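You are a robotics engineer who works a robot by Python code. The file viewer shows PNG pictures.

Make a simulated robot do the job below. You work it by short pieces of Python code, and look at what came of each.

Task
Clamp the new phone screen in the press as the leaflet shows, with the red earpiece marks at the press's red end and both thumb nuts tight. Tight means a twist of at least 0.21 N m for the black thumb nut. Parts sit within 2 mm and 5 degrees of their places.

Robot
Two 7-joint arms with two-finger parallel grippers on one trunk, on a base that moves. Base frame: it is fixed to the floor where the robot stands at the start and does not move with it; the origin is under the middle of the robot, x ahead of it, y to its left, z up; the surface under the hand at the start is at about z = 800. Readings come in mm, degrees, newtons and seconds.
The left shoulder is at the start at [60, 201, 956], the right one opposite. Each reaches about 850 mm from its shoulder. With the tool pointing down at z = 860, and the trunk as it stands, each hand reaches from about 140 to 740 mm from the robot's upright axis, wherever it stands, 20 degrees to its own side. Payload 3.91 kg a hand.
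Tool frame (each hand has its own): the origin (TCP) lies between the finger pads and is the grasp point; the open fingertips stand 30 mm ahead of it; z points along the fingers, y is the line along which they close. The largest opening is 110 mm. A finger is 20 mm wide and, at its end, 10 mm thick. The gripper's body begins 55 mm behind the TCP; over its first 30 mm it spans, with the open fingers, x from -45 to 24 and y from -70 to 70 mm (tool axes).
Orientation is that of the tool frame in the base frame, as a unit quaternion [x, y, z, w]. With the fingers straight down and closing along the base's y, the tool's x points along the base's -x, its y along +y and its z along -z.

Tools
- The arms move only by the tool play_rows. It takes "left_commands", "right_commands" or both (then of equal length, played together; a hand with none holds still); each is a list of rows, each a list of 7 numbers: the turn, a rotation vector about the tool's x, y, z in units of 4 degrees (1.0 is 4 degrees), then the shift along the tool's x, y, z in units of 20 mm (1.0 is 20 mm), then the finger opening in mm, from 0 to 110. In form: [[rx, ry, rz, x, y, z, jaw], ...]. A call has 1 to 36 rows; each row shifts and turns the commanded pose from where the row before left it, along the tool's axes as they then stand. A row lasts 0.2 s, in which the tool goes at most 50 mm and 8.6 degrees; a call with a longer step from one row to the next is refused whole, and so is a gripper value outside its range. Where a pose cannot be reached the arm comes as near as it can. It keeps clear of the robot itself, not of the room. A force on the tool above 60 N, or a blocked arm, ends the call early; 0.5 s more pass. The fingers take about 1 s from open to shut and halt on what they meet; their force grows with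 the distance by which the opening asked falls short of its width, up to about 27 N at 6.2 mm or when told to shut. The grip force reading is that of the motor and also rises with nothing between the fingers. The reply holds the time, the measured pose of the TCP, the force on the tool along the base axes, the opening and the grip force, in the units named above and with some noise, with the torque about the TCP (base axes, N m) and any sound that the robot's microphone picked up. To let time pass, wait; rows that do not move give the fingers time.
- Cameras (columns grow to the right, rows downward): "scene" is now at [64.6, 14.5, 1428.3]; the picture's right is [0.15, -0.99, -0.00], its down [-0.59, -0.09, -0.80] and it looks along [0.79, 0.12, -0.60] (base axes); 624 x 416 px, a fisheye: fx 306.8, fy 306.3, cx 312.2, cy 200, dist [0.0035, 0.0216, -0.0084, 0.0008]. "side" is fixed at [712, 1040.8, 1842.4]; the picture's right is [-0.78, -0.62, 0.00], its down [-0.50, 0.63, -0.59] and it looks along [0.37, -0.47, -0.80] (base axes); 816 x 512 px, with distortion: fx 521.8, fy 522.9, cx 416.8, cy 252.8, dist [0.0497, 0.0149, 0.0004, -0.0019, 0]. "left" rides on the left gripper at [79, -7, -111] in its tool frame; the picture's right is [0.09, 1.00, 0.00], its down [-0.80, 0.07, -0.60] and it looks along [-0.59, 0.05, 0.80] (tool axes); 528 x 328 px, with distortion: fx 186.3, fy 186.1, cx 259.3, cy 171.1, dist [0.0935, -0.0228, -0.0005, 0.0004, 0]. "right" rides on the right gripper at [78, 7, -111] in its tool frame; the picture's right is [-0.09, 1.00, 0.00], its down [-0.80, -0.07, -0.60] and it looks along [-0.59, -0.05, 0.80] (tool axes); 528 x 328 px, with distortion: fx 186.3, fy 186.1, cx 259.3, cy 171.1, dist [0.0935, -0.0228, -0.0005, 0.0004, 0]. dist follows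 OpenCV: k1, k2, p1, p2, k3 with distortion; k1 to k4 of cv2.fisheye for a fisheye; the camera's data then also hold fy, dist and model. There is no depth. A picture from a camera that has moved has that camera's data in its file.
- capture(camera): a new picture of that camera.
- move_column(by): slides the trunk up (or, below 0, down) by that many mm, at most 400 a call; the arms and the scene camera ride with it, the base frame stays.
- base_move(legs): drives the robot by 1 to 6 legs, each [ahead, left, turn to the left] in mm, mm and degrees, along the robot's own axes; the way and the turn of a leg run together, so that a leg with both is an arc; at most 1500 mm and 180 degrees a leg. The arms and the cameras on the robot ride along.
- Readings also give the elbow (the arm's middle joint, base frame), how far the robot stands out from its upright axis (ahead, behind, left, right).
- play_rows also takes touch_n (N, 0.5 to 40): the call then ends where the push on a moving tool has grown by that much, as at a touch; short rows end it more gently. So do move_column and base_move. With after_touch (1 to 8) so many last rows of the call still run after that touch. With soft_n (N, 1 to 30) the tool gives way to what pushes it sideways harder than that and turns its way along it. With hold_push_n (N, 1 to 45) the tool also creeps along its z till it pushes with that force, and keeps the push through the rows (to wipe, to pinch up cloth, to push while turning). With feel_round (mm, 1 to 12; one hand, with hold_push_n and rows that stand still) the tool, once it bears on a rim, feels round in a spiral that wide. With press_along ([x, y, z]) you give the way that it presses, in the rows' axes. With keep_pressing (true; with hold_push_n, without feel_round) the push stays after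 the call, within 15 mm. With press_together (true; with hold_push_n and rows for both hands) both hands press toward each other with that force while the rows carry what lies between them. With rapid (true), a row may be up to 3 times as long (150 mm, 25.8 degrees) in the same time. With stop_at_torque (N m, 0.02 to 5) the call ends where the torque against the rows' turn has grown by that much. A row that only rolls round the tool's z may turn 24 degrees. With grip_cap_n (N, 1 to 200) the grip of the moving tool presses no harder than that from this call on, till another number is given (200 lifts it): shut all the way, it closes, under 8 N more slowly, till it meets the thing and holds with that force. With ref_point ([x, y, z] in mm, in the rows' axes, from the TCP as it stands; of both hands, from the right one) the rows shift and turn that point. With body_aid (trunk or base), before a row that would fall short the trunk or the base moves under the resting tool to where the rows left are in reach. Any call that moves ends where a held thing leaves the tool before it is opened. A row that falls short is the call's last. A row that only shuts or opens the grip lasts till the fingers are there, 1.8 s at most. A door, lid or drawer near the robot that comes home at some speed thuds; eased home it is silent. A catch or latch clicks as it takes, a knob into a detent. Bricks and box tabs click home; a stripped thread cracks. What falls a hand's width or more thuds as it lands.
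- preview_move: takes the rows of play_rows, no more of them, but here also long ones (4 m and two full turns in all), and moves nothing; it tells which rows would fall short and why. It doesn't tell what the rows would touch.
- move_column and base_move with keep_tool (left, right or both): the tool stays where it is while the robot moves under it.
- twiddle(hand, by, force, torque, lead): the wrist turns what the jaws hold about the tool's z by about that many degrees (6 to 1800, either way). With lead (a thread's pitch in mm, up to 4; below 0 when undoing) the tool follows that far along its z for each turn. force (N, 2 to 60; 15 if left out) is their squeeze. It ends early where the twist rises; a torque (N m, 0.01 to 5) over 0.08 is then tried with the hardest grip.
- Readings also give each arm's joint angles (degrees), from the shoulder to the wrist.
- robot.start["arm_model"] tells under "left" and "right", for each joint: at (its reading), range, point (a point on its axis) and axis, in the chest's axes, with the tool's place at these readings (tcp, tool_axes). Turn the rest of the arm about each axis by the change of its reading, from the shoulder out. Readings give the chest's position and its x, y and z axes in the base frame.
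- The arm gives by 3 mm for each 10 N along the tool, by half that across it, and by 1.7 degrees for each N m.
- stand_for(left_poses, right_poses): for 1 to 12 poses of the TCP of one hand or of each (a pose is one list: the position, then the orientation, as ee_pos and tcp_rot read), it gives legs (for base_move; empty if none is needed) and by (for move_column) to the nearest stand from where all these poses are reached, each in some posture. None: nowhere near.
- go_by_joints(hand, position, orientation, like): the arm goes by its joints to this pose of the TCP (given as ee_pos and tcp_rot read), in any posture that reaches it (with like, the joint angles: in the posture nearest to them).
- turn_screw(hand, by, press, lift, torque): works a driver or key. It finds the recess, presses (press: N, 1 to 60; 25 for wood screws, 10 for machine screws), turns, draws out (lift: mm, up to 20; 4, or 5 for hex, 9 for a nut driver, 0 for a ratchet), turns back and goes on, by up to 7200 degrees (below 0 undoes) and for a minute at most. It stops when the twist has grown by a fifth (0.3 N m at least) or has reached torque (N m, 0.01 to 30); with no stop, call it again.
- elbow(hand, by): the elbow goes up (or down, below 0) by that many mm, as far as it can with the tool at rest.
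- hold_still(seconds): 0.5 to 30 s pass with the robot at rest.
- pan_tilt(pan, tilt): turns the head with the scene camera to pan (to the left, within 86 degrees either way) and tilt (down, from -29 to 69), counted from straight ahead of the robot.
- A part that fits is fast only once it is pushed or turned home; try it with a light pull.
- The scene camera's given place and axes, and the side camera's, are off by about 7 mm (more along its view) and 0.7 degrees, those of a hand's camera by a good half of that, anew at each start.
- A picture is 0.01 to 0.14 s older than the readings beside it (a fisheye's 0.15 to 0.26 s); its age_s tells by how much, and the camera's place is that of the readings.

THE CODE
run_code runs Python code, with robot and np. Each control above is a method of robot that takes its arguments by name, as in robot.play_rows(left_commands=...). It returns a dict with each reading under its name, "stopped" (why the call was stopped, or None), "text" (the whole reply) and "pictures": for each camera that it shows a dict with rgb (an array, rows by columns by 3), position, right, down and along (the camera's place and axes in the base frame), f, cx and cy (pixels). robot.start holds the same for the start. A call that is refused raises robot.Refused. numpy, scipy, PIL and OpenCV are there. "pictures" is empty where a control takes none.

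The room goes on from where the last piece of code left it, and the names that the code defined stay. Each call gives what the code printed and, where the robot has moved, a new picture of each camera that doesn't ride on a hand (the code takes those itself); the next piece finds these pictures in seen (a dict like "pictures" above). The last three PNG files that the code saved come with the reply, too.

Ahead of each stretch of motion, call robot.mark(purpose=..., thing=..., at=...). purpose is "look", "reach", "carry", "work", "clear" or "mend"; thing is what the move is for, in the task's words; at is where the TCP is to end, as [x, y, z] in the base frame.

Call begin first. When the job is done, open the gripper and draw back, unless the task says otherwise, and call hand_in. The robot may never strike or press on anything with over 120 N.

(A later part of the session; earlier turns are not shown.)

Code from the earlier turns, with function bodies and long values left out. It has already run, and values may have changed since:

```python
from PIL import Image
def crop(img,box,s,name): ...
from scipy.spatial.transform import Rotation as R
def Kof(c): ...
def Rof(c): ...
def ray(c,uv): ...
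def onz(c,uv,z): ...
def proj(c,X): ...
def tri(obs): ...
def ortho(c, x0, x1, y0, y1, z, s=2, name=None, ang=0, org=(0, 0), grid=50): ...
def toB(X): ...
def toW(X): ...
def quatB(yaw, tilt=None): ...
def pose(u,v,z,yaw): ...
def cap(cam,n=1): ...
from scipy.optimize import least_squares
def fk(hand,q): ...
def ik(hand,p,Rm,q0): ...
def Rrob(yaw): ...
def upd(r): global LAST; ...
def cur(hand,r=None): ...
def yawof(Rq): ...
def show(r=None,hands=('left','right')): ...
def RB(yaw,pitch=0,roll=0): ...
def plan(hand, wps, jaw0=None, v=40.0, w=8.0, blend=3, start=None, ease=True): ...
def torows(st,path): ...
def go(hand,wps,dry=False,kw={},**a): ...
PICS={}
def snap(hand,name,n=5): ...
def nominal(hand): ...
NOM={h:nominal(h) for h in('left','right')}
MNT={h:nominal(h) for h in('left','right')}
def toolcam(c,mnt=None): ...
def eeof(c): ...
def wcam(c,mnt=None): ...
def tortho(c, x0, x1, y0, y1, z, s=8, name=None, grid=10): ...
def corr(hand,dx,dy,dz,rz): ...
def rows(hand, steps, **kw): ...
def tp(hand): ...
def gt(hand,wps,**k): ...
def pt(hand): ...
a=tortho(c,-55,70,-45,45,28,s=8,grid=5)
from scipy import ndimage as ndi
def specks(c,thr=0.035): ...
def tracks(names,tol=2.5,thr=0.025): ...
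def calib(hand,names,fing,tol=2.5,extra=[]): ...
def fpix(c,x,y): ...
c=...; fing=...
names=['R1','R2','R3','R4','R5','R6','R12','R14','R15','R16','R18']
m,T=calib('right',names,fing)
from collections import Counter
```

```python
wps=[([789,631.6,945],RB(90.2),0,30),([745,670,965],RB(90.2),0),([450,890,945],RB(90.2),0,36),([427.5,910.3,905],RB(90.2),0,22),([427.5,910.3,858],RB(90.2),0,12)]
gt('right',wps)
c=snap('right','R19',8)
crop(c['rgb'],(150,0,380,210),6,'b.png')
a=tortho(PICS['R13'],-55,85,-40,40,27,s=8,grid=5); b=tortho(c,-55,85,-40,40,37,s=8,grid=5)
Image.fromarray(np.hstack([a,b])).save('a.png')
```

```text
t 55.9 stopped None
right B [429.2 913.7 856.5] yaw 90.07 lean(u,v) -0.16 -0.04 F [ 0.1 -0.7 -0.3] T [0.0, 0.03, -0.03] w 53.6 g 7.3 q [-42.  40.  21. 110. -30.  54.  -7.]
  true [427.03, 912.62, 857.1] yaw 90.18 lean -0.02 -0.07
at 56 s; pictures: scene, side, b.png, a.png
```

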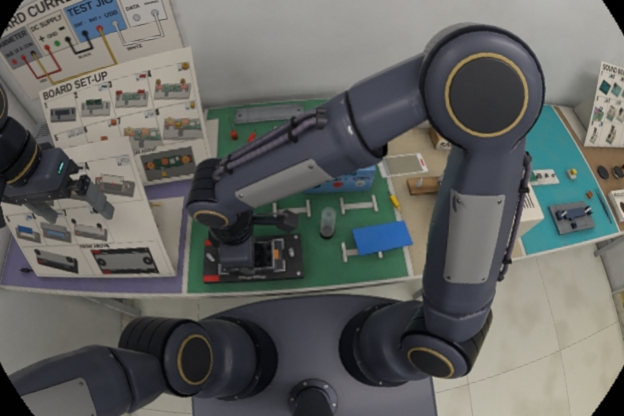

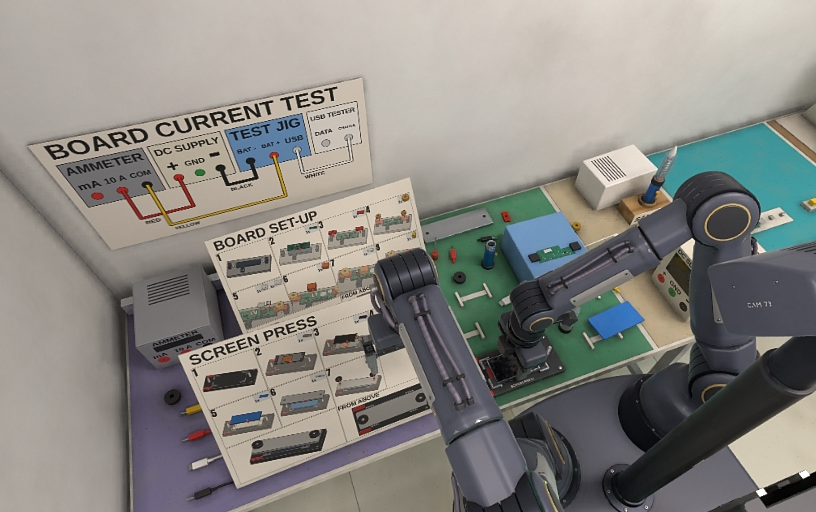

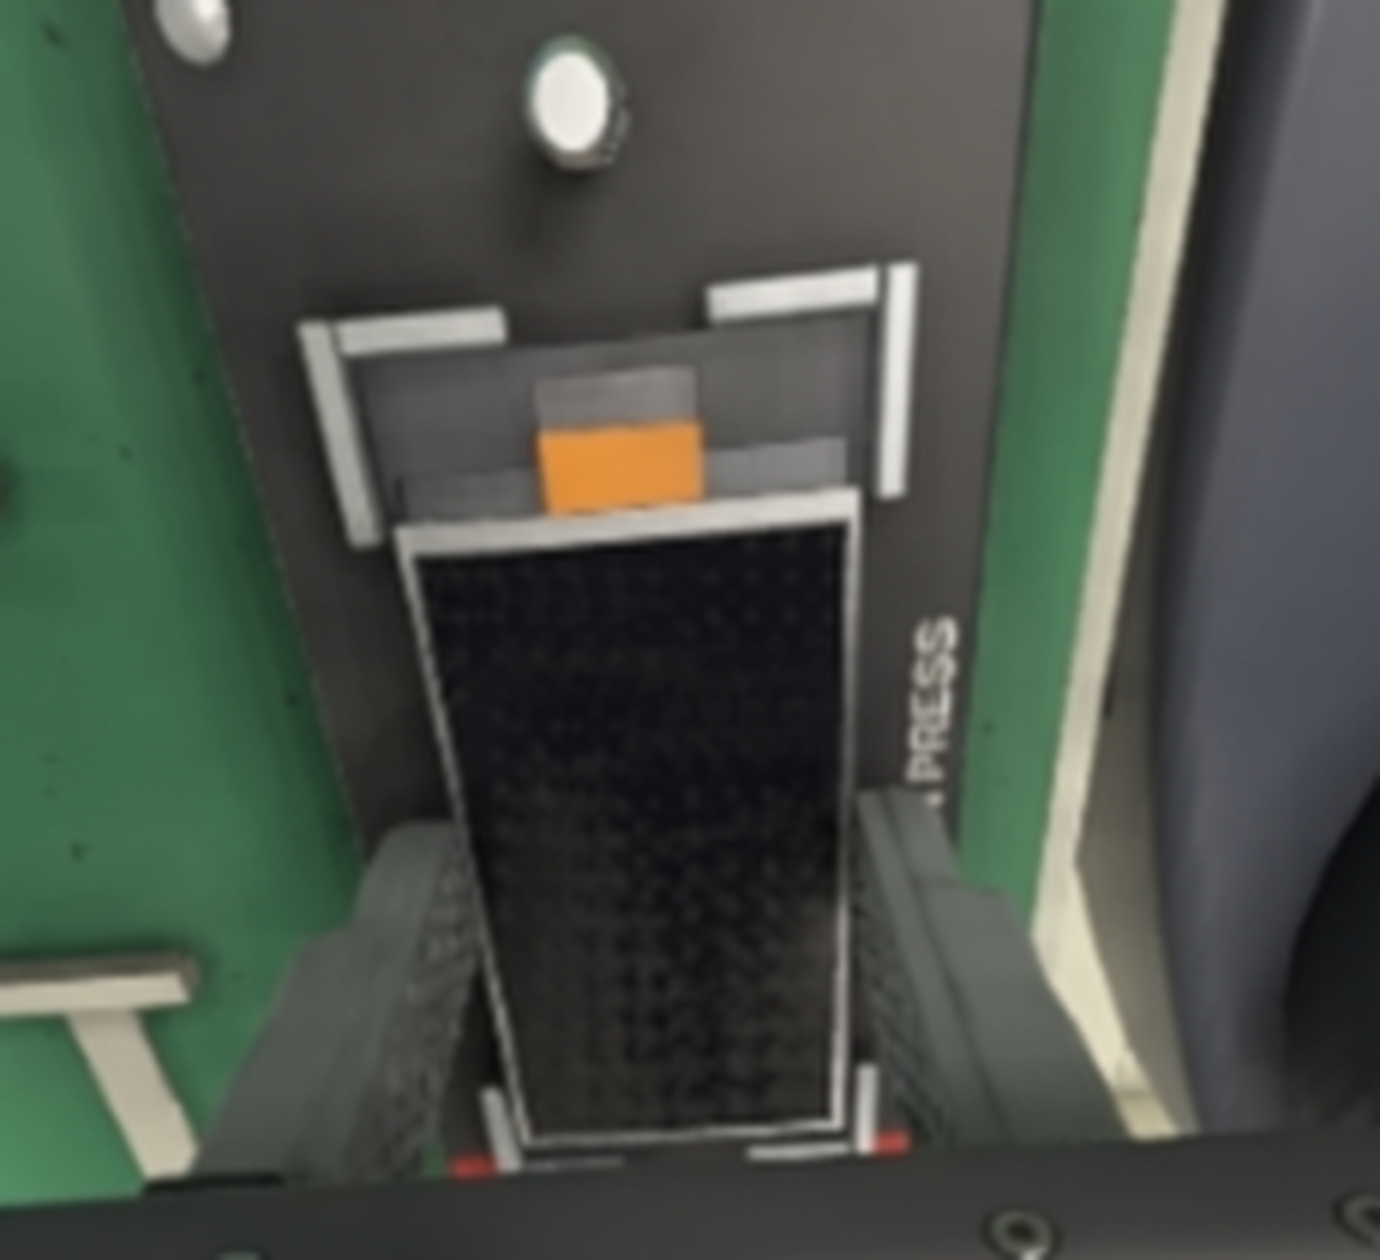

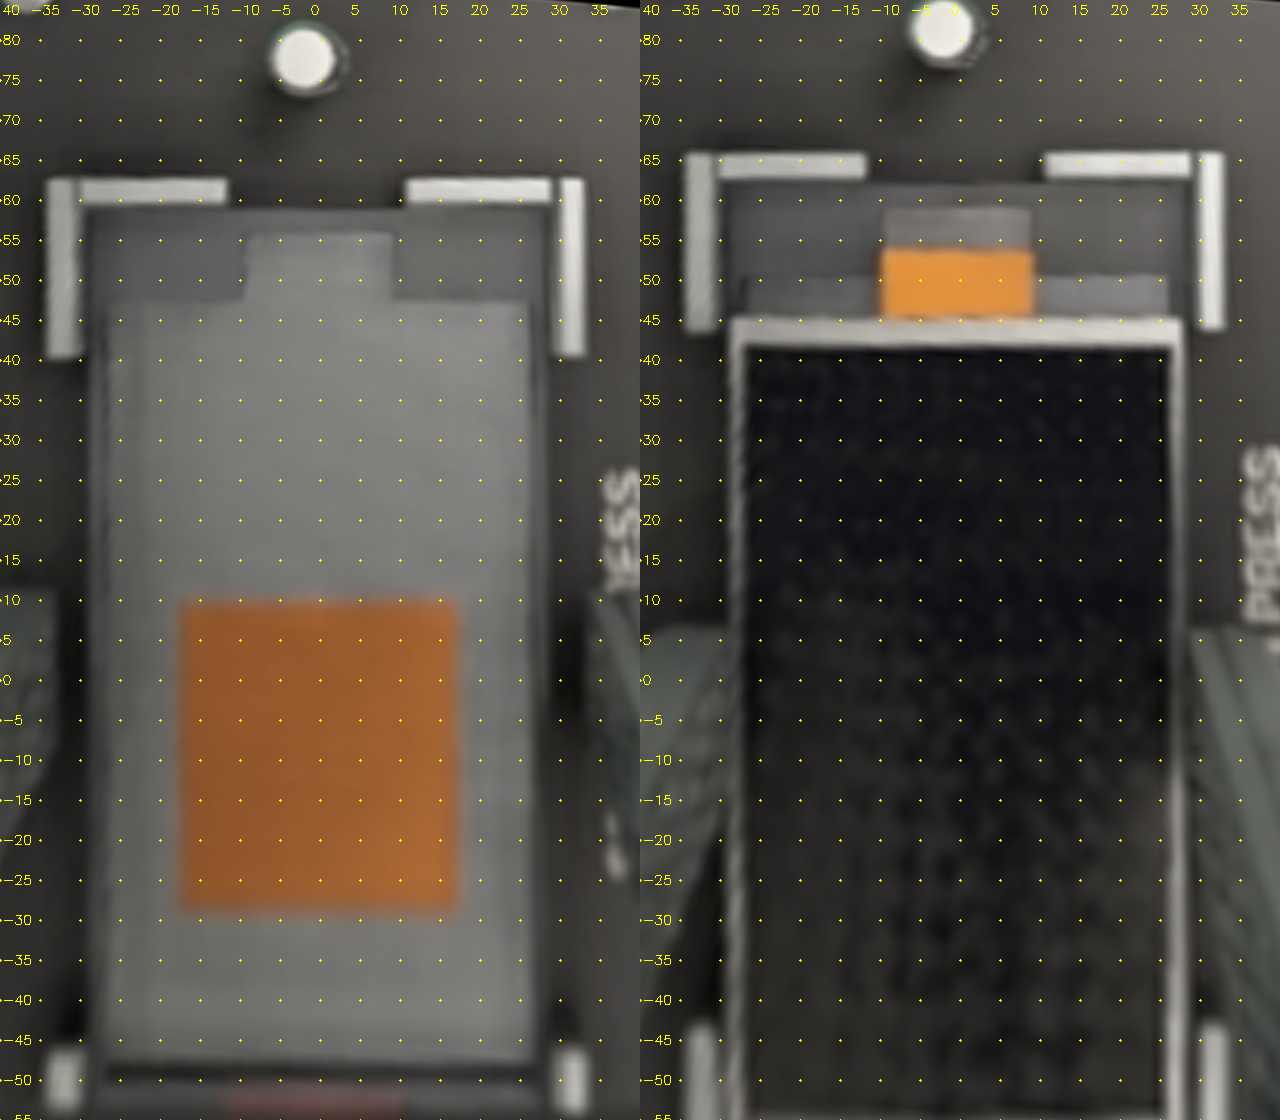

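```python
def prof(c,z,axis,a0,a1,b0,b1,ch=None,n=3,step=0.05):
    d=toolcam(c); A=np.arange(a0,a1,step); B=np.arange(b0,b1,0.3); AA,BB=np.meshgrid(A,B)
    X=np.stack([AA,BB,np.full(AA.shape,float(z))] if axis=='x' else [BB,AA,np.full(AA.shape,float(z))],-1)
    uv=proj(d,X); g=c['rgb'].astype(float); g=g.mean(2) if ch is None else g[...,ch]
    return A,ndi.map_coordinates(g,[uv[:,1],uv[:,0]],order=3).reshape(AA.shape).mean(0)
def edges(c,z,axis,a0,a1,b0,b1,thr=4,ch=None):
    A,v=prof(c,z,axis,a0,a1,b0,b1,ch); g=ndi.gaussian_filter1d(v,3,order=1)/0.05; ag=abs(g)
    i=np.where((ag==ndi.maximum_filter1d(ag,11))&(ag>thr))[0]
    return [(round(float(A[k]),2),int(g[k])) for k in i if 3<k<len(A)-4]
r=rows('right',[(1.0,-0.1,1.0,0,0),(1.0,-0.1,1.0,0,0),(0.7,-0.05,1.0,0,0)],touch_n=3); pt('right')
c=snap('right','R20',10)
def rep(c,zf):
    print('recess near edge',edges(c,zf,'x',45,53,13,23),edges(c,zf,'x',45,53,-23,-13))
    print('notch end',edges(c,zf,'x',52,64,-6,6),'notch sides',edges(c,zf,'y',-13,13,56,57.5,3))
    print('brk x',edges(c,zf-2.5,'x',57,68,14,26),edges(c,zf-2.5,'x',57,68,-26,-14))
    print('brk near y',edges(c,zf-2.5,'y',-37,-27,50,58,8),edges(c,zf-2.5,'y',27,37,50,58,8))
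    print('brk far y',edges(c,zf-2.5,'y',-37,-29,-53,-48,8),edges(c,zf-2.5,'y',29,37,-53,-48,8))
print('R13'); rep(PICS['R13'],27)
c13=PICS['R13']
print('frame y near',edges(c13,27,'y',-31,-23,25,38,2),edges(c13,27,'y',23,31,25,38,2)); print('frame y far',edges(c13,27,'y',-31,-23,-40,-25,2),edges(c13,27,'y',23,31,-40,-25,2)); print('far wall',edges(c13,27,'x',-54,-44,14,22),'notch',edges(c13,27,'y',-13,13,49,54))
print('R20'); rep(c,33.5)
print('lcd y near',edges(c,28,'y',-30,-23,25,38,8),edges(c,28,'y',23,30,25,38,8)); print('lcd y far',edges(c,28,'y',-30,-23,-42,-30,8),edges(c,28,'y',23,30,-42,-30,8)); print('lcd x',edges(c,28,'x',42,50,13,23,8),edges(c,28,'x',-52,-44,-10,10,8))
tortho(c,35,70,-38,38,33.5,s=18,grid=5,name='a.png');
```

```text
t 56.8 stopped None
right B [429.3 910.7 853.6] yaw 90.07 lean(u,v) -0.16 -0.04 F [0.6 0.2 0.5] T [0.04, 0.02, 0.03] w 53.6 g 7.1 q [-42.  40.  21. 111. -30.  53.  -7.]
  true [428.96, 909.99, 853.72] yaw 90.18 lean -0.06 -0.12
R13
recess near edge [(47.3, -29)] [(47.25, -10)]
notch end [(53.6, -4), (55.85, -26), (58.85, -50), (59.95, 4), (62.15, 4)] notch sides [(-8.6, 3), (-6.85, 3), (6.75, -3), (9.75, 6)]
brk x [(58.9, -8), (60.15, 117), (61.85, 11), (62.95, -170), (64.05, 16), (66.2, 4)] [(58.75, -5), (60.0, 103), (61.75, 5), (62.95, -140), (64.05, 8), (66.25, 5)]
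brk near y [(-34.8, -11), (-33.4, 97), (-31.35, 9), (-30.05, -62), (-27.75, 17)] [(27.35, -28), (29.75, 93), (32.45, -119)]
brk far y [(-33.45, 33), (-29.6, -32)] [(30.2, 31), (32.6, -47)]
frame y near [(-28.85, 34), (-27.45, -12), (-26.3, 24)] [(24.0, -3), (26.15, -31), (27.2, 5), (28.2, -30), (29.7, 2)]
frame y far [(-28.95, 20), (-26.4, 18)] [(23.25, -4), (26.4, -28), (28.4, -9)]
far wall [(-53.65, 15), (-50.25, -22), (-47.8, 32), (-44.35, 4)] notch [(-10.3, -5), (-9.25, 26), (6.85, -5), (8.85, -21)]
R20
recess near edge [(46.0, -98), (48.2, 4), (50.0, 5)] [(45.95, -69), (49.85, 4), (50.95, 5)]
notch end [(54.15, -33), (55.9, -36), (57.6, 8), (58.8, -40), (59.95, 4), (61.75, 5)] notch sides [(-8.0, 3), (-7.0, 3), (-3.95, -4), (-0.55, 4), (3.45, 3), (4.75, 6), (7.75, -3), (9.45, -3), (10.65, 3)]
brk x [(58.85, -19), (60.05, 126), (61.7, 6), (62.95, -153), (64.1, 11), (66.0, 4)] [(59.9, 97), (62.85, -134), (64.05, 8), (65.7, 6)]
brk near y [(-34.05, -10), (-32.55, 103), (-29.25, -62)] [(28.15, -29), (30.5, 95), (33.2, -122)]
brk far y [(-32.35, 55), (-29.3, -20)] [(31.0, 46), (33.55, -86)]
lcd y near [(-26.65, 59), (-25.15, -62)] [(23.6, -10), (25.05, 90), (26.35, -48), (28.2, -19)]
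lcd y far [(-29.25, -8), (-27.05, 55), (-25.25, -49)] [(24.7, 86), (26.7, -75), (28.95, 8)]
lcd x [(43.9, 130), (47.15, -101)] [(-49.5, 17), (-47.2, -40)]
at 57 s; pictures: scene, side, a.png
```

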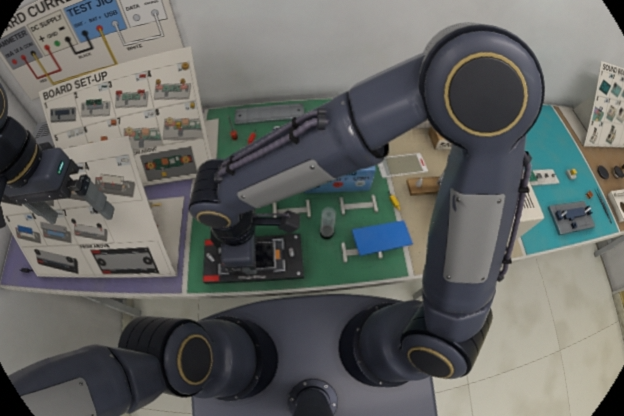

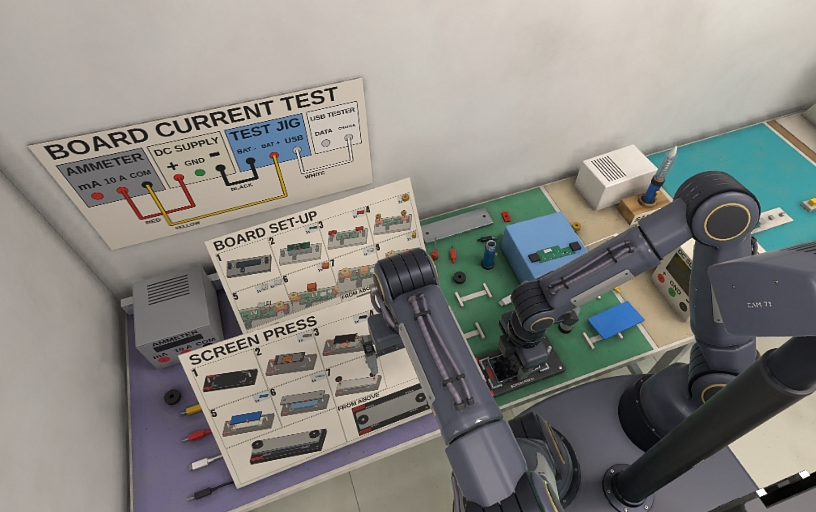

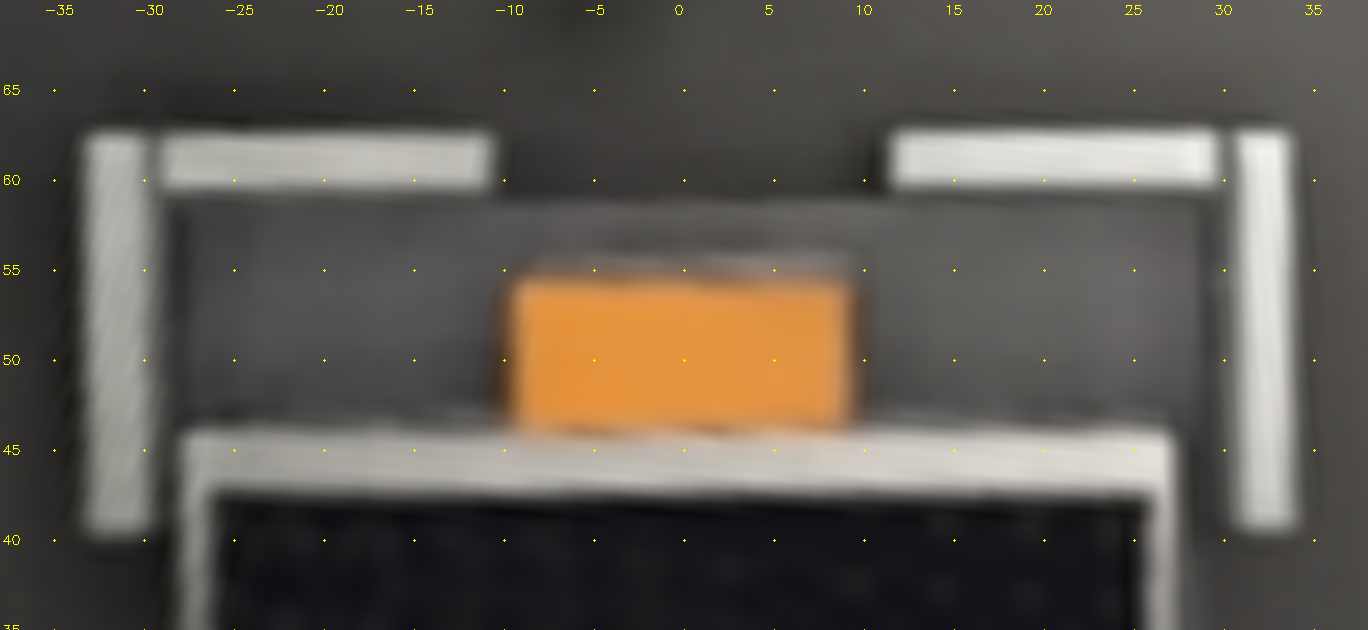

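```python
r=rows('right',[(0.1,0.4,0.3,-0.15,0),(0.1,0.4,0.3,-0.15,0)]+[(0,0,0.6,0,0)]*9,touch_n=2); pt('right')
c=snap('right','R21',10)
def rep2(c,zf):
    rep(c,zf)
    print('lcd y near',edges(c,28,'y',-30,-23,25,38,8),edges(c,28,'y',23,30,25,38,8)); print('lcd y far',edges(c,28,'y',-30,-23,-42,-30,8),edges(c,28,'y',23,30,-42,-30,8)); print('lcd x',edges(c,28,'x',42,50,13,23,8),edges(c,28,'x',-52,-44,-10,10,8))
rep2(c,30.5)
tortho(c,-56,68,-38,38,30,s=10,grid=5,name='a.png');
```

```text
t 58.9 stopped stopped in row 8 (right hand): the force on the tool changed by as much as was asked; the commanded pose now lies on the row's line, as far along as the tool got
right B [428.3 909.7 850.6] yaw 90.07 lean(u,v) -0.16 -0.04 F [-0.3  0.4  0.4] T [0.03, 0.05, 0.03] w 53.6 g 7.6 q [-42.  41.  21. 112. -30.  52.  -7.]
  true [427.07, 908.73, 851.83] yaw 90.08 lean -0.05 -0.12
recess near edge [(46.65, -109), (48.0, 10), (49.3, 4)] [(46.6, -75), (47.95, 7), (50.6, 5)]
notch end [(54.75, -56), (56.0, 12), (58.4, -40), (61.7, 4)] notch sides [(-12.7, 3), (8.8, 4)]
brk x [(58.45, -8), (59.7, 121), (61.4, 11), (62.55, -170), (63.65, 15), (66.05, 5)] [(58.2, -4), (59.5, 106), (61.25, 8), (62.45, -146), (63.65, 8), (65.55, 6)]
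brk near y [(-35.05, -10), (-33.6, 100), (-30.25, -71), (-28.05, 18)] [(27.2, -15), (29.25, 111), (31.9, -131), (33.35, 8)]
brk far y [(-33.4, 59), (-29.45, -41)] [(29.8, 47), (32.2, -72)]
lcd y near [(-28.45, 25), (-26.55, 34), (-25.2, -62)] [(23.6, -11), (25.05, 95), (26.55, -52)]
lcd y far [(-27.15, 46), (-25.3, -51)] [(24.7, 88), (26.75, -74)]
lcd x [(43.9, 132), (47.15, -110), (48.5, 10)] [(-49.5, 13), (-47.25, -39)]
at 59 s; pictures: scene, side, a.png
```

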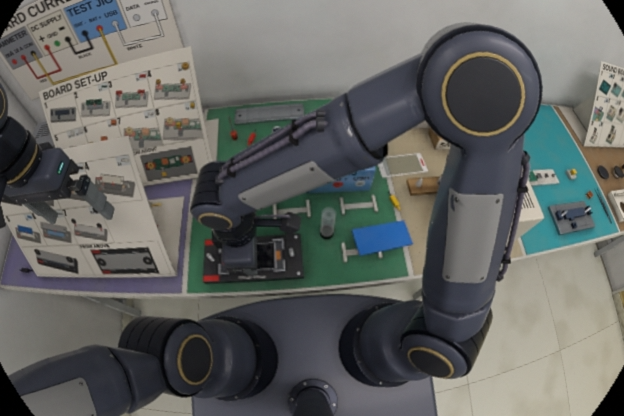

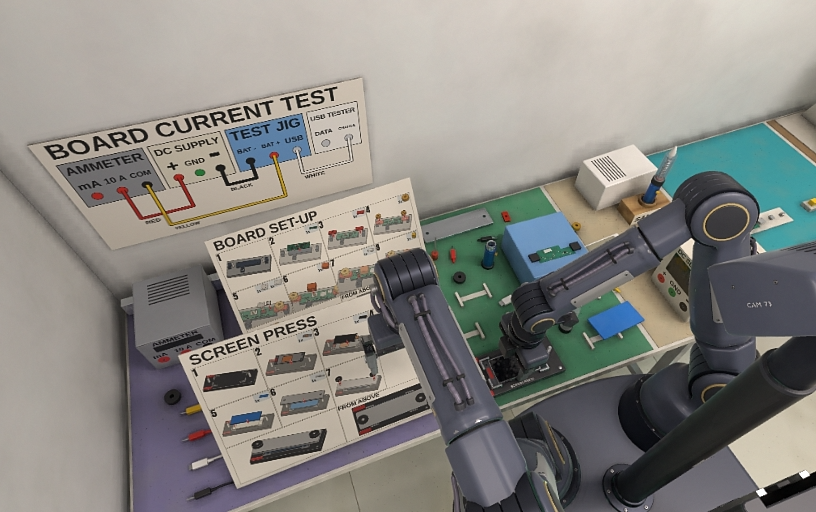

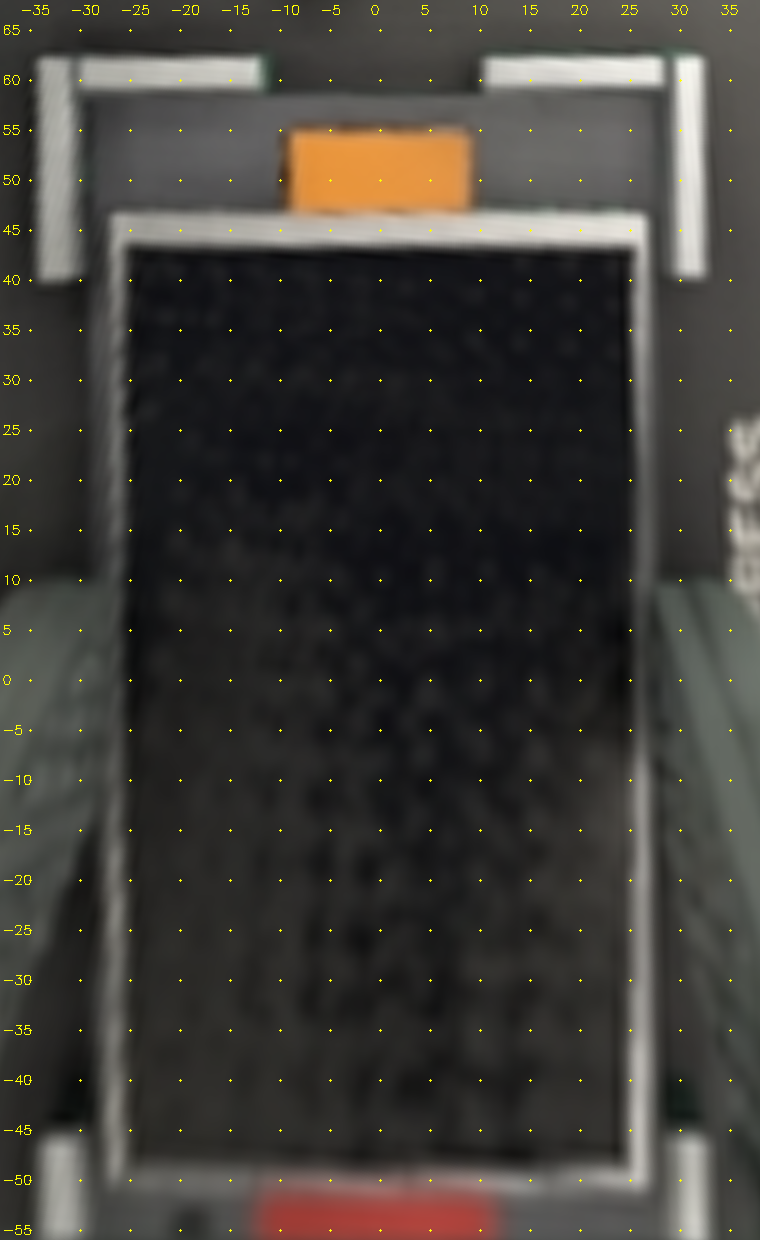

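```python
def lcdoff(c,zf=30.5):
    def best(e,sgn): 
        e=[x for x in e if x[1]*sgn>0]; return max(e,key=lambda x:abs(x[1]))[0]
    bn=(best(edges(c,zf-2.5,'y',-37,-31,50,58,8),1)+best(edges(c,zf-2.5,'y',30,37,50,58,8),-1))/2
    bf=(best(edges(c,zf-2.5,'y',-37,-31,-53,-48,8),1)+best(edges(c,zf-2.5,'y',30,37,-53,-48,8),-1))/2
    fe=best(edges(c,zf,'x',57,62,-6,6),-1)
    ln=(best(edges(c,28,'y',-28,-23,25,38,8),-1)+best(edges(c,28,'y',23,28,25,38,8),1))/2
    lf=(best(edges(c,28,'y',-28,-23,-42,-30,8),-1)+best(edges(c,28,'y',23,28,-42,-30,8),1))/2
    lx=best(edges(c,28,'x',41,46,-20,20,8),1); lx2=best(edges(c,28,'x',-50,-44,-20,-14,4),-1)
    print('lcd minus frame y: near %.2f far %.2f; near gap %.2f; lcd black x %.2f %.2f'%(ln-bn-0.15,lf-bf-0.15,fe-11.55-(lx+2.7),lx,lx2))
lcdoff(c)
r=rows('right',[(0,-0.25,0,-0.2,0),(0,-0.25,0,-0.2,0),(0,0,0,0,0)]); pt('right')
c=snap('right','R22',10); lcdoff(c)
```

```text
lcd minus frame y: near 0.63 far 0.15; near gap 0.20; lcd black x 43.95 -46.80
t 59.6 stopped None
right B [427.2 911.8 850.5] yaw 90.48 lean(u,v) 0.06 0.10 F [-0.7  0.6  0.9] T [0.04, -0.02, -0.04] w 53.6 g 7.0 q [-42.  40.  21. 112. -30.  52.  -7.]
  true [428.93, 909.56, 853.01] yaw 90.47 lean 0.25 0.14
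lcd minus frame y: near 0.07 far 0.22; near gap 0.80; lcd black x 43.95 -46.80
at 60 s; pictures: scene, side
```

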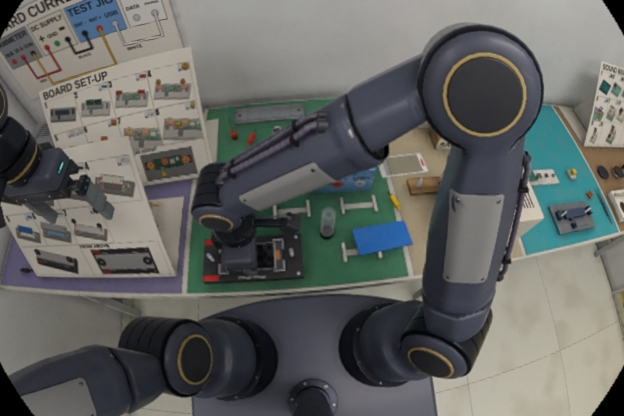

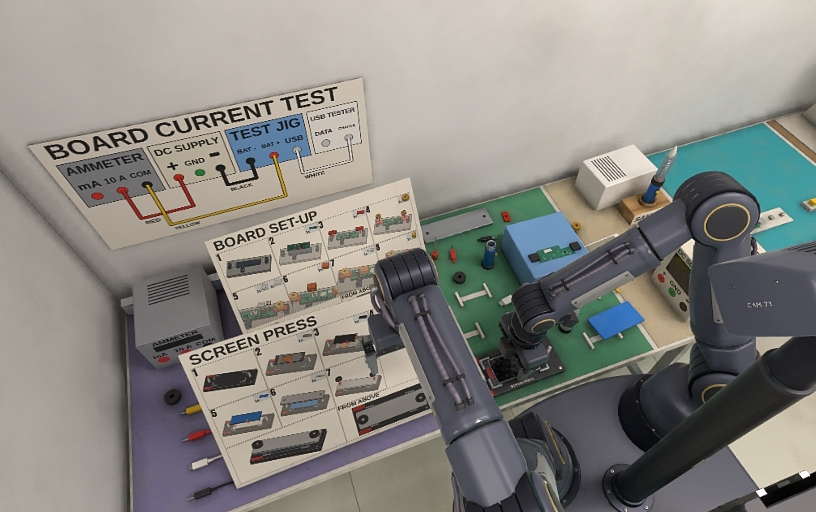

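```python
r=rows('right',[(0.3,0,0.1,0,0)]+[(0,0,0.4,0,0)]*6,touch_n=2); pt('right')
c=snap('right','R23',10); lcdoff(c); rep2(c,30)
tortho(c,-56,68,-38,38,30,s=10,grid=5,name='a.png');
```

```text
t 60.9 stopped stopped in row 4 (right hand): the force on the tool changed by as much as was asked; the commanded pose now lies on the row's line, as far along as the tool got
right B [427.6 909.3 851.9] yaw 90.42 lean(u,v) 0.16 0.04 F [0. 0. 0.] T [-0.01, -0.02, -0.03] w 53.6 g 7.0 q [-42.  40.  21. 112. -30.  52.  -7.]
  true [429.29, 908.99, 852.01] yaw 90.54 lean 0.18 0.14
lcd minus frame y: near -0.75 far -0.68; near gap -0.50; lcd black x 43.90 -46.75
recess near edge [(46.7, -108), (48.1, 8), (49.2, 4), (50.15, 4)] [(46.7, -73), (48.05, 5), (50.45, 5), (51.2, 4)]
notch end [(54.7, -56), (56.0, 6), (57.75, -40), (58.85, 5), (61.25, 4)] notch sides [(-12.0, -3), (-8.65, -3), (12.0, -3)]
brk x [(57.75, -34), (59.4, 114), (61.1, 11), (62.2, -170), (63.3, 18), (65.75, 5)] [(57.85, -19), (59.45, 105), (61.2, 5), (62.35, -138), (63.55, 8), (65.5, 6)]
brk near y [(-33.7, -8), (-32.15, 99), (-28.85, -56)] [(28.25, -41), (30.55, 94), (33.25, -114)]
brk far y [(-32.45, 56), (-29.3, -22)] [(29.45, 41), (32.95, -82), (35.0, 8)]
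lcd y near [(-26.85, 52), (-25.2, -64)] [(23.6, -10), (25.05, 96), (26.4, -53), (28.45, -25)]
lcd y far [(-27.15, 57), (-25.25, -50)] [(24.7, 88), (26.7, -73)]
lcd x [(43.9, 131), (47.1, -109), (48.5, 8)] [(-49.35, 14), (-47.15, -40)]
at 61 s; pictures: scene, side, a.png
```

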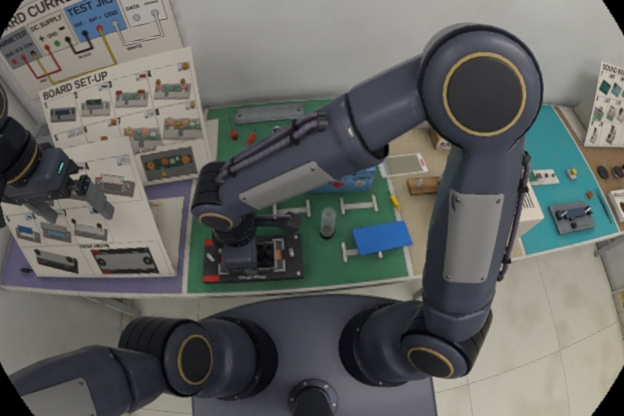

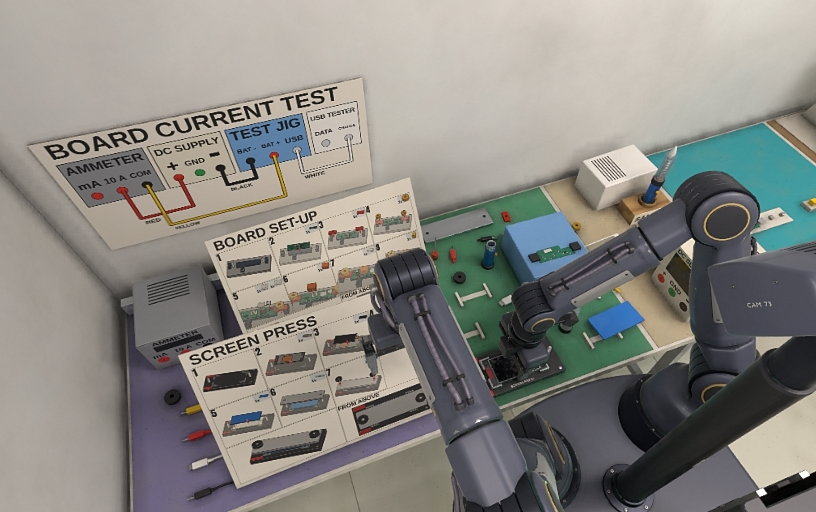

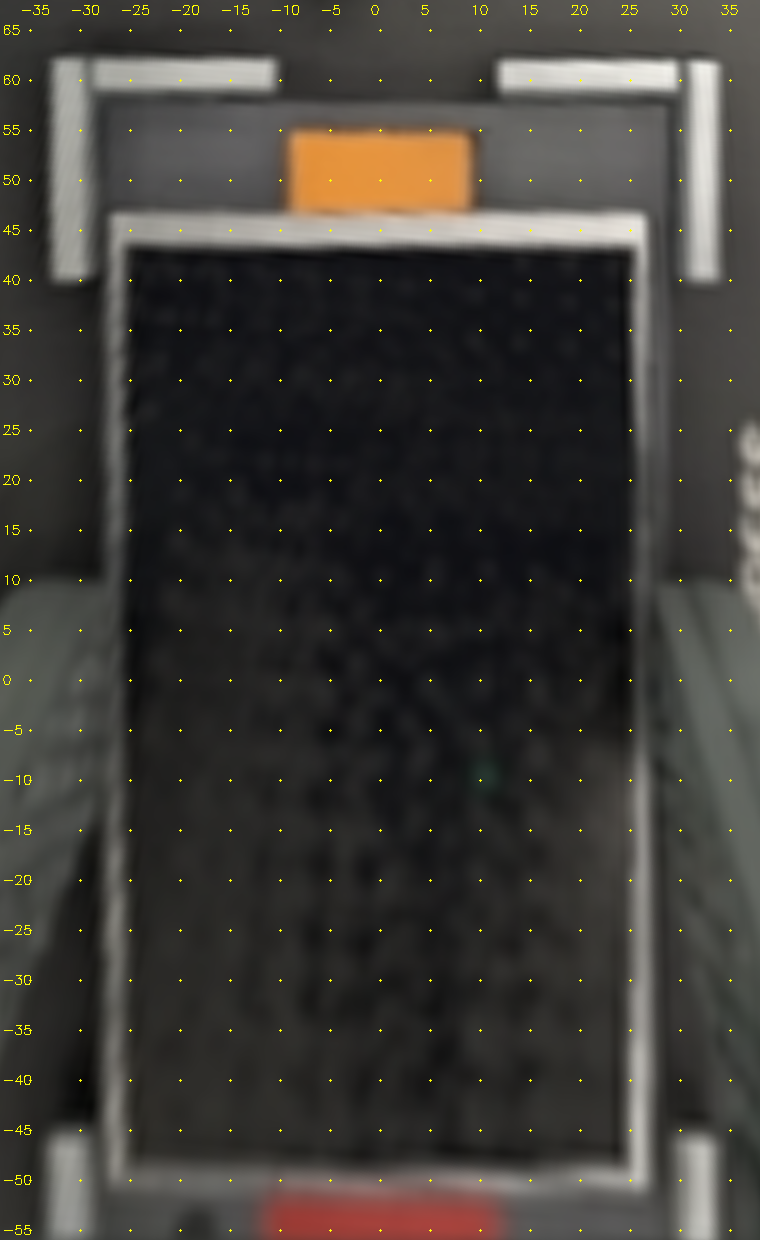

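```python
def best(e,sgn): 
    e=[x for x in e if x[1]*sgn>0]; return max(e,key=lambda x:abs(x[1]))[0]
def lcdoff(c,zf=30.3):
    bn=(best(edges(c,zf-2.5,'y',-37,-31,50,58,8),1)+best(edges(c,zf-2.5,'y',30,37,50,58,8),-1))/2
    bf=(best(edges(c,zf-2.5,'y',-37,-31,-53,-48,8),1)+best(edges(c,zf-2.5,'y',30,37,-53,-48,8),-1))/2
    fe=best(edges(c,zf,'x',56.5,62,-6,6),-1); bx=best(edges(c,zf-2.5,'x',57,68,14,26),1)
    ln=(best(edges(c,28,'y',-28,-23,25,38,8),-1)+best(edges(c,28,'y',23,28,25,38,8),1))/2
    lf=(best(edges(c,28,'y',-28,-23,-42,-30,8),-1)+best(edges(c,28,'y',23,28,-42,-30,8),1))/2
    lx=best(edges(c,28,'x',41,46,-20,20,8),1); lx2=best(edges(c,28,'x',-50,-44,-20,-14,4),-1)
    sp=best(edges(c,zf-2.5,'y',30,37,50,58,8),-1)-best(edges(c,zf-2.5,'y',-37,-31,50,58,8),1)
    o=(ln-bn-0.15,lf-bf-0.15,fe-11.55-(lx+2.7))
    print('lcd minus frame y: near %.2f far %.2f; near gap %.2f;'%o,'lcd black x %.2f %.2f; frame-bracket %.2f; span %.2f'%(lx,lx2,bx-fe,sp)); return o
for k in('R21','R22','R23'): o=lcdoff(PICS[k])
r=rows('right',[(-0.35,0.27,0,0,0),(-0.35,0.27,0,0,0)]); pt('right')
c=snap('right','R24',10); o=lcdoff(c)
```

```text
lcd minus frame y: near 0.58 far 0.15; near gap 0.25; lcd black x 43.95 -46.80; frame-bracket 1.30; span 65.40
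lcd minus frame y: near 0.05 far 0.20; near gap 0.85; lcd black x 43.95 -46.80; frame-bracket 1.40; span 65.45
lcd minus frame y: near -0.78 far -0.68; near gap -0.45; lcd black x 43.90 -46.75; frame-bracket 1.70; span 65.60
t 61.6 stopped None
right B [425.6 909.4 850.6] yaw 90.58 lean(u,v) 0.06 0.10 F [1.2 0.3 1.6] T [0.02, 0.02, 0.02] w 53.6 g 7.1 q [-42.  40.  21. 112. -30.  52.  -7.]
  true [426.66, 909.98, 850.36] yaw 90.51 lean 0.10 0.11
lcd minus frame y: near 1.00 far 1.00; near gap -0.10; lcd black x 43.90 -46.75; frame-bracket 1.65; span 65.65
at 62 s; pictures: scene, side
```

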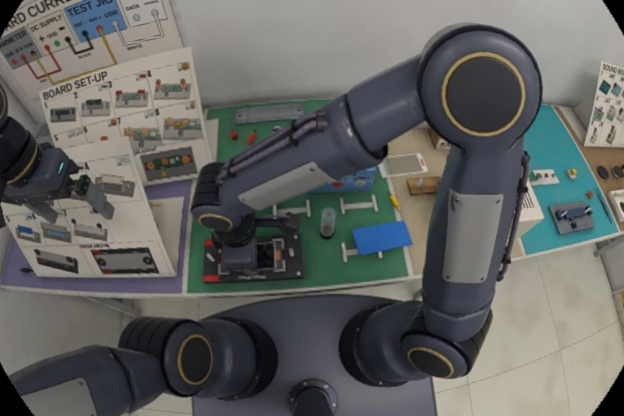

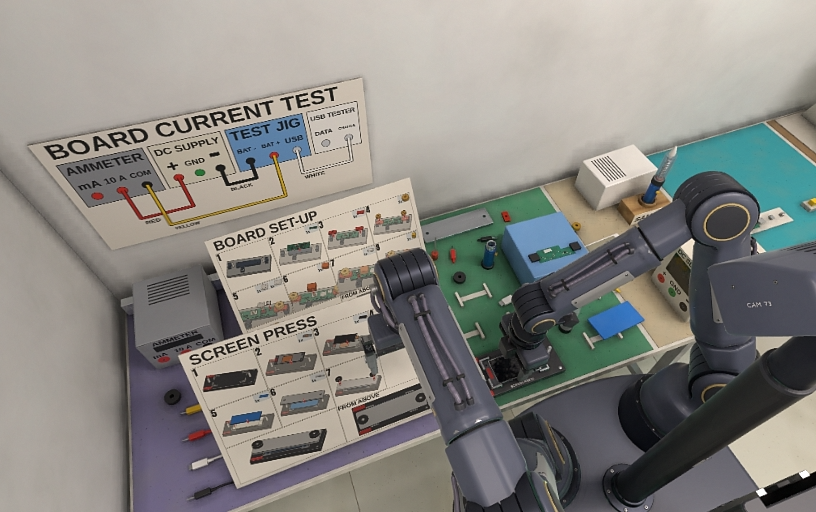

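```python
robot.mark(purpose='work',thing='display panel, slid into the recess',at=list(toW([428,910,851])))
r=rows('right',[(-0.15,-0.25,0,0,0)]*4+[(0,0,0,0,0)]*2,hold_push_n=2.5); pt('right')
c=snap('right','R25',10); o=lcdoff(c,30)
```

```text
t 63.1 stopped None
right B [427.9 910.4 850.4] yaw 90.58 lean(u,v) -0.04 0.16 F [-0.6 -0.4  1.6] T [0.04, 0.04, 0.0] w 53.6 g 7.1 q [-42.  41.  21. 112. -30.  52.  -7.]
  true [427.55, 909.44, 851.06] yaw 90.47 lean -0.02 0.04
lcd minus frame y: near 0.60 far 0.65; near gap 0.35; lcd black x 43.90 -46.75; frame-bracket 1.70; span 65.55
at 63 s; pictures: scene, side
```

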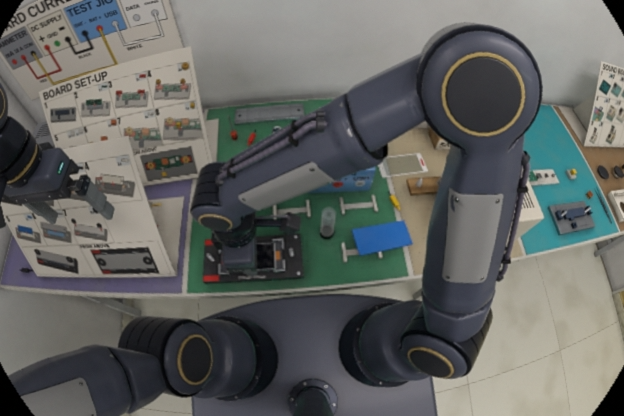

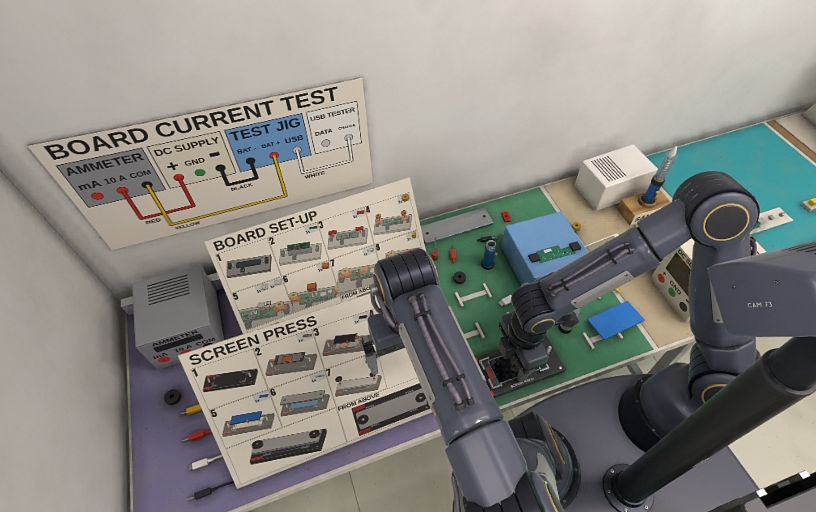

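```python
def fy(c,zf=30):
    print('frame near y',edges(c,zf,'y',-31,-25,49,57,2),edges(c,zf,'y',25,31,49,57,2),'red',edges(c,zf,'y',-15,-9,-55,-52,3,ch=0),edges(c,zf,'y',9,15,-55,-52,3,ch=0))
fy(PICS['R21']);fy(PICS['R23']);fy(PICS['R24']);fy(c)
r=rows('right',[(0,-0.25,0,0,0)]*3+[(0,0,0,0,0)]*2,hold_push_n=2.5); pt('right')
c=snap('right','R26',10); o=lcdoff(c,30); fy(c)
tortho(c,-56,68,-38,38,30,s=10,grid=5,name='a.png');
```

```text
frame near y [(-30.65, -67), (-28.5, 18), (-26.45, 4), (-25.4, 5)] [(25.35, -4), (27.25, -20), (29.55, 108)] red [(-12.45, 24)] [(11.6, -24)]
frame near y [(-29.5, -54), (-27.15, 15), (-25.3, 3)] [(25.4, -2), (26.7, -2), (28.65, -40), (30.65, 76)] red [(-11.95, 23)] [(12.1, -21)]
frame near y [(-30.65, -50), (-28.9, 20), (-25.5, 5)] [(25.35, -5), (26.95, -10), (29.3, 105)] red [(-13.15, 22)] [(10.95, -21)]
frame near y [(-30.7, -59), (-28.6, 18), (-26.3, 4), (-25.35, 4)] [(25.4, -5), (27.4, -17), (29.7, 102)] red [(-13.0, 23)] [(11.15, -22)]
t 64.3 stopped None
right B [428.5 910.2 850.4] yaw 90.42 lean(u,v) 0.16 0.04 F [0.1 0.9 1.1] T [-0.01, 0.1, -0.06] w 53.6 g 7.5 q [-42.  41.  21. 112. -30.  52.  -7.]
  true [428.02, 909.28, 851.05] yaw 90.42 lean 0.03 0.04
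lcd minus frame y: near 0.03 far 0.10; near gap 0.20; lcd black x 43.90 -46.75; frame-bracket 1.70; span 65.60
frame near y [(-30.3, -57), (-28.15, 18), (-25.9, 4), (-25.4, 3)] [(26.1, -6), (27.85, -23), (30.3, 87)] red [(-12.45, 24)] [(11.65, -21)]
at 64 s; pictures: scene, side, a.png
```

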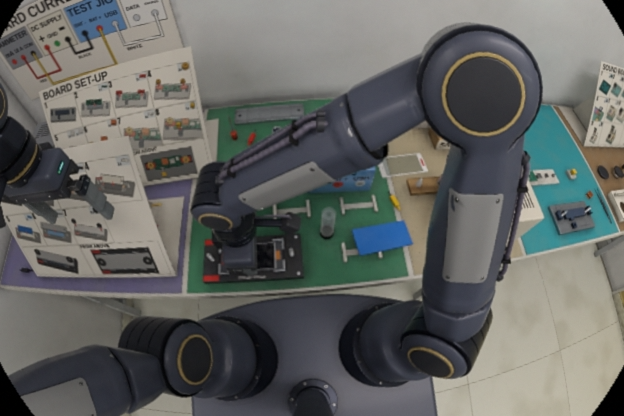

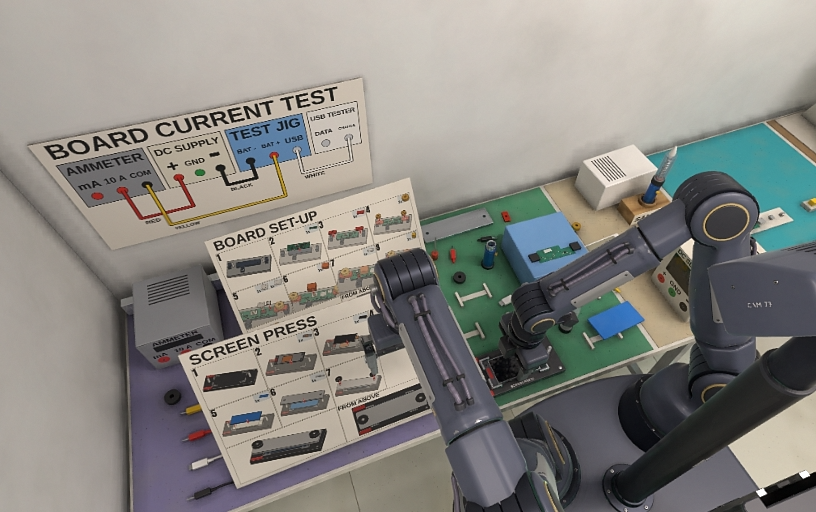

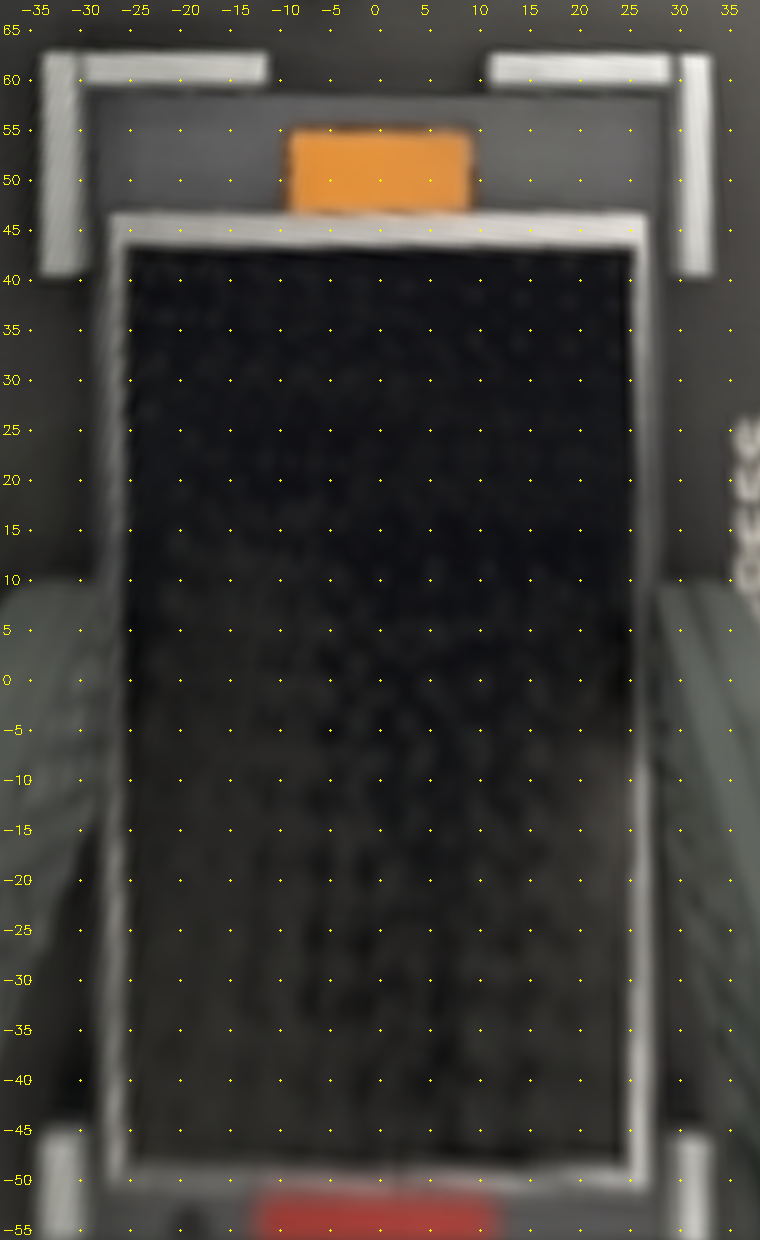

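```python
robot.mark(purpose='clear',thing='display panel',at=list(toW([428,910,851])))
r=rows('right',[(0,0,0,0,60)]); pt('right')
c=snap('right','R27',10); 
rep2(c,30)
Image.fromarray(np.hstack([tortho(PICS['R26'],-56,68,-38,38,30,s=10,grid=5),tortho(c,-56,68,-38,38,30,s=10,grid=5)])).save('a.png')
```

```text
t 65.1 stopped None
right B [428.3 909.6 849.7] yaw 90.42 lean(u,v) 0.10 -0.06 F [ 0.3 -0.9  0.1] T [0.0, 0.03, 0.03] w 59.3 g 0.0 q [-42.  41.  21. 112. -30.  52.  -7.]
  true [428.98, 909.48, 850.95] yaw 90.49 lean 0.07 -0.04
recess near edge [(46.6, -94), (47.9, 6)] [(46.55, -56), (47.85, 5)]
notch end [(54.5, -51), (55.7, 18), (58.15, -50), (59.3, 4), (61.7, 4)] notch sides [(-11.45, 3)]
brk x [(58.15, -21), (59.7, 114), (61.4, 11), (62.5, -167), (63.65, 15), (65.95, 5)] [(58.25, -13), (59.7, 108), (61.45, 7), (62.65, -142), (63.8, 7), (66.15, 6)]
brk near y [(-32.55, 94), (-29.2, -60), (-27.3, 10)] [(28.15, -46), (29.25, 45), (30.6, 91), (33.3, -111)]
brk far y [(-32.8, 52), (-29.35, -32)] [(29.3, 43), (30.7, 38), (33.0, -78)]
lcd y near [(-27.95, 36), (-25.8, 42), (-24.45, -73)] [(23.6, -11), (25.05, 98), (26.45, -49), (28.35, -31)]
lcd y far [(-28.05, 23), (-26.15, 38), (-24.5, -53)] [(24.8, 70), (26.95, -57)]
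lcd x [(43.85, 129), (47.0, -95)] [(-49.75, -9), (-47.8, 25), (-45.9, -42)]
at 65 s; pictures: scene, side, a.png
```

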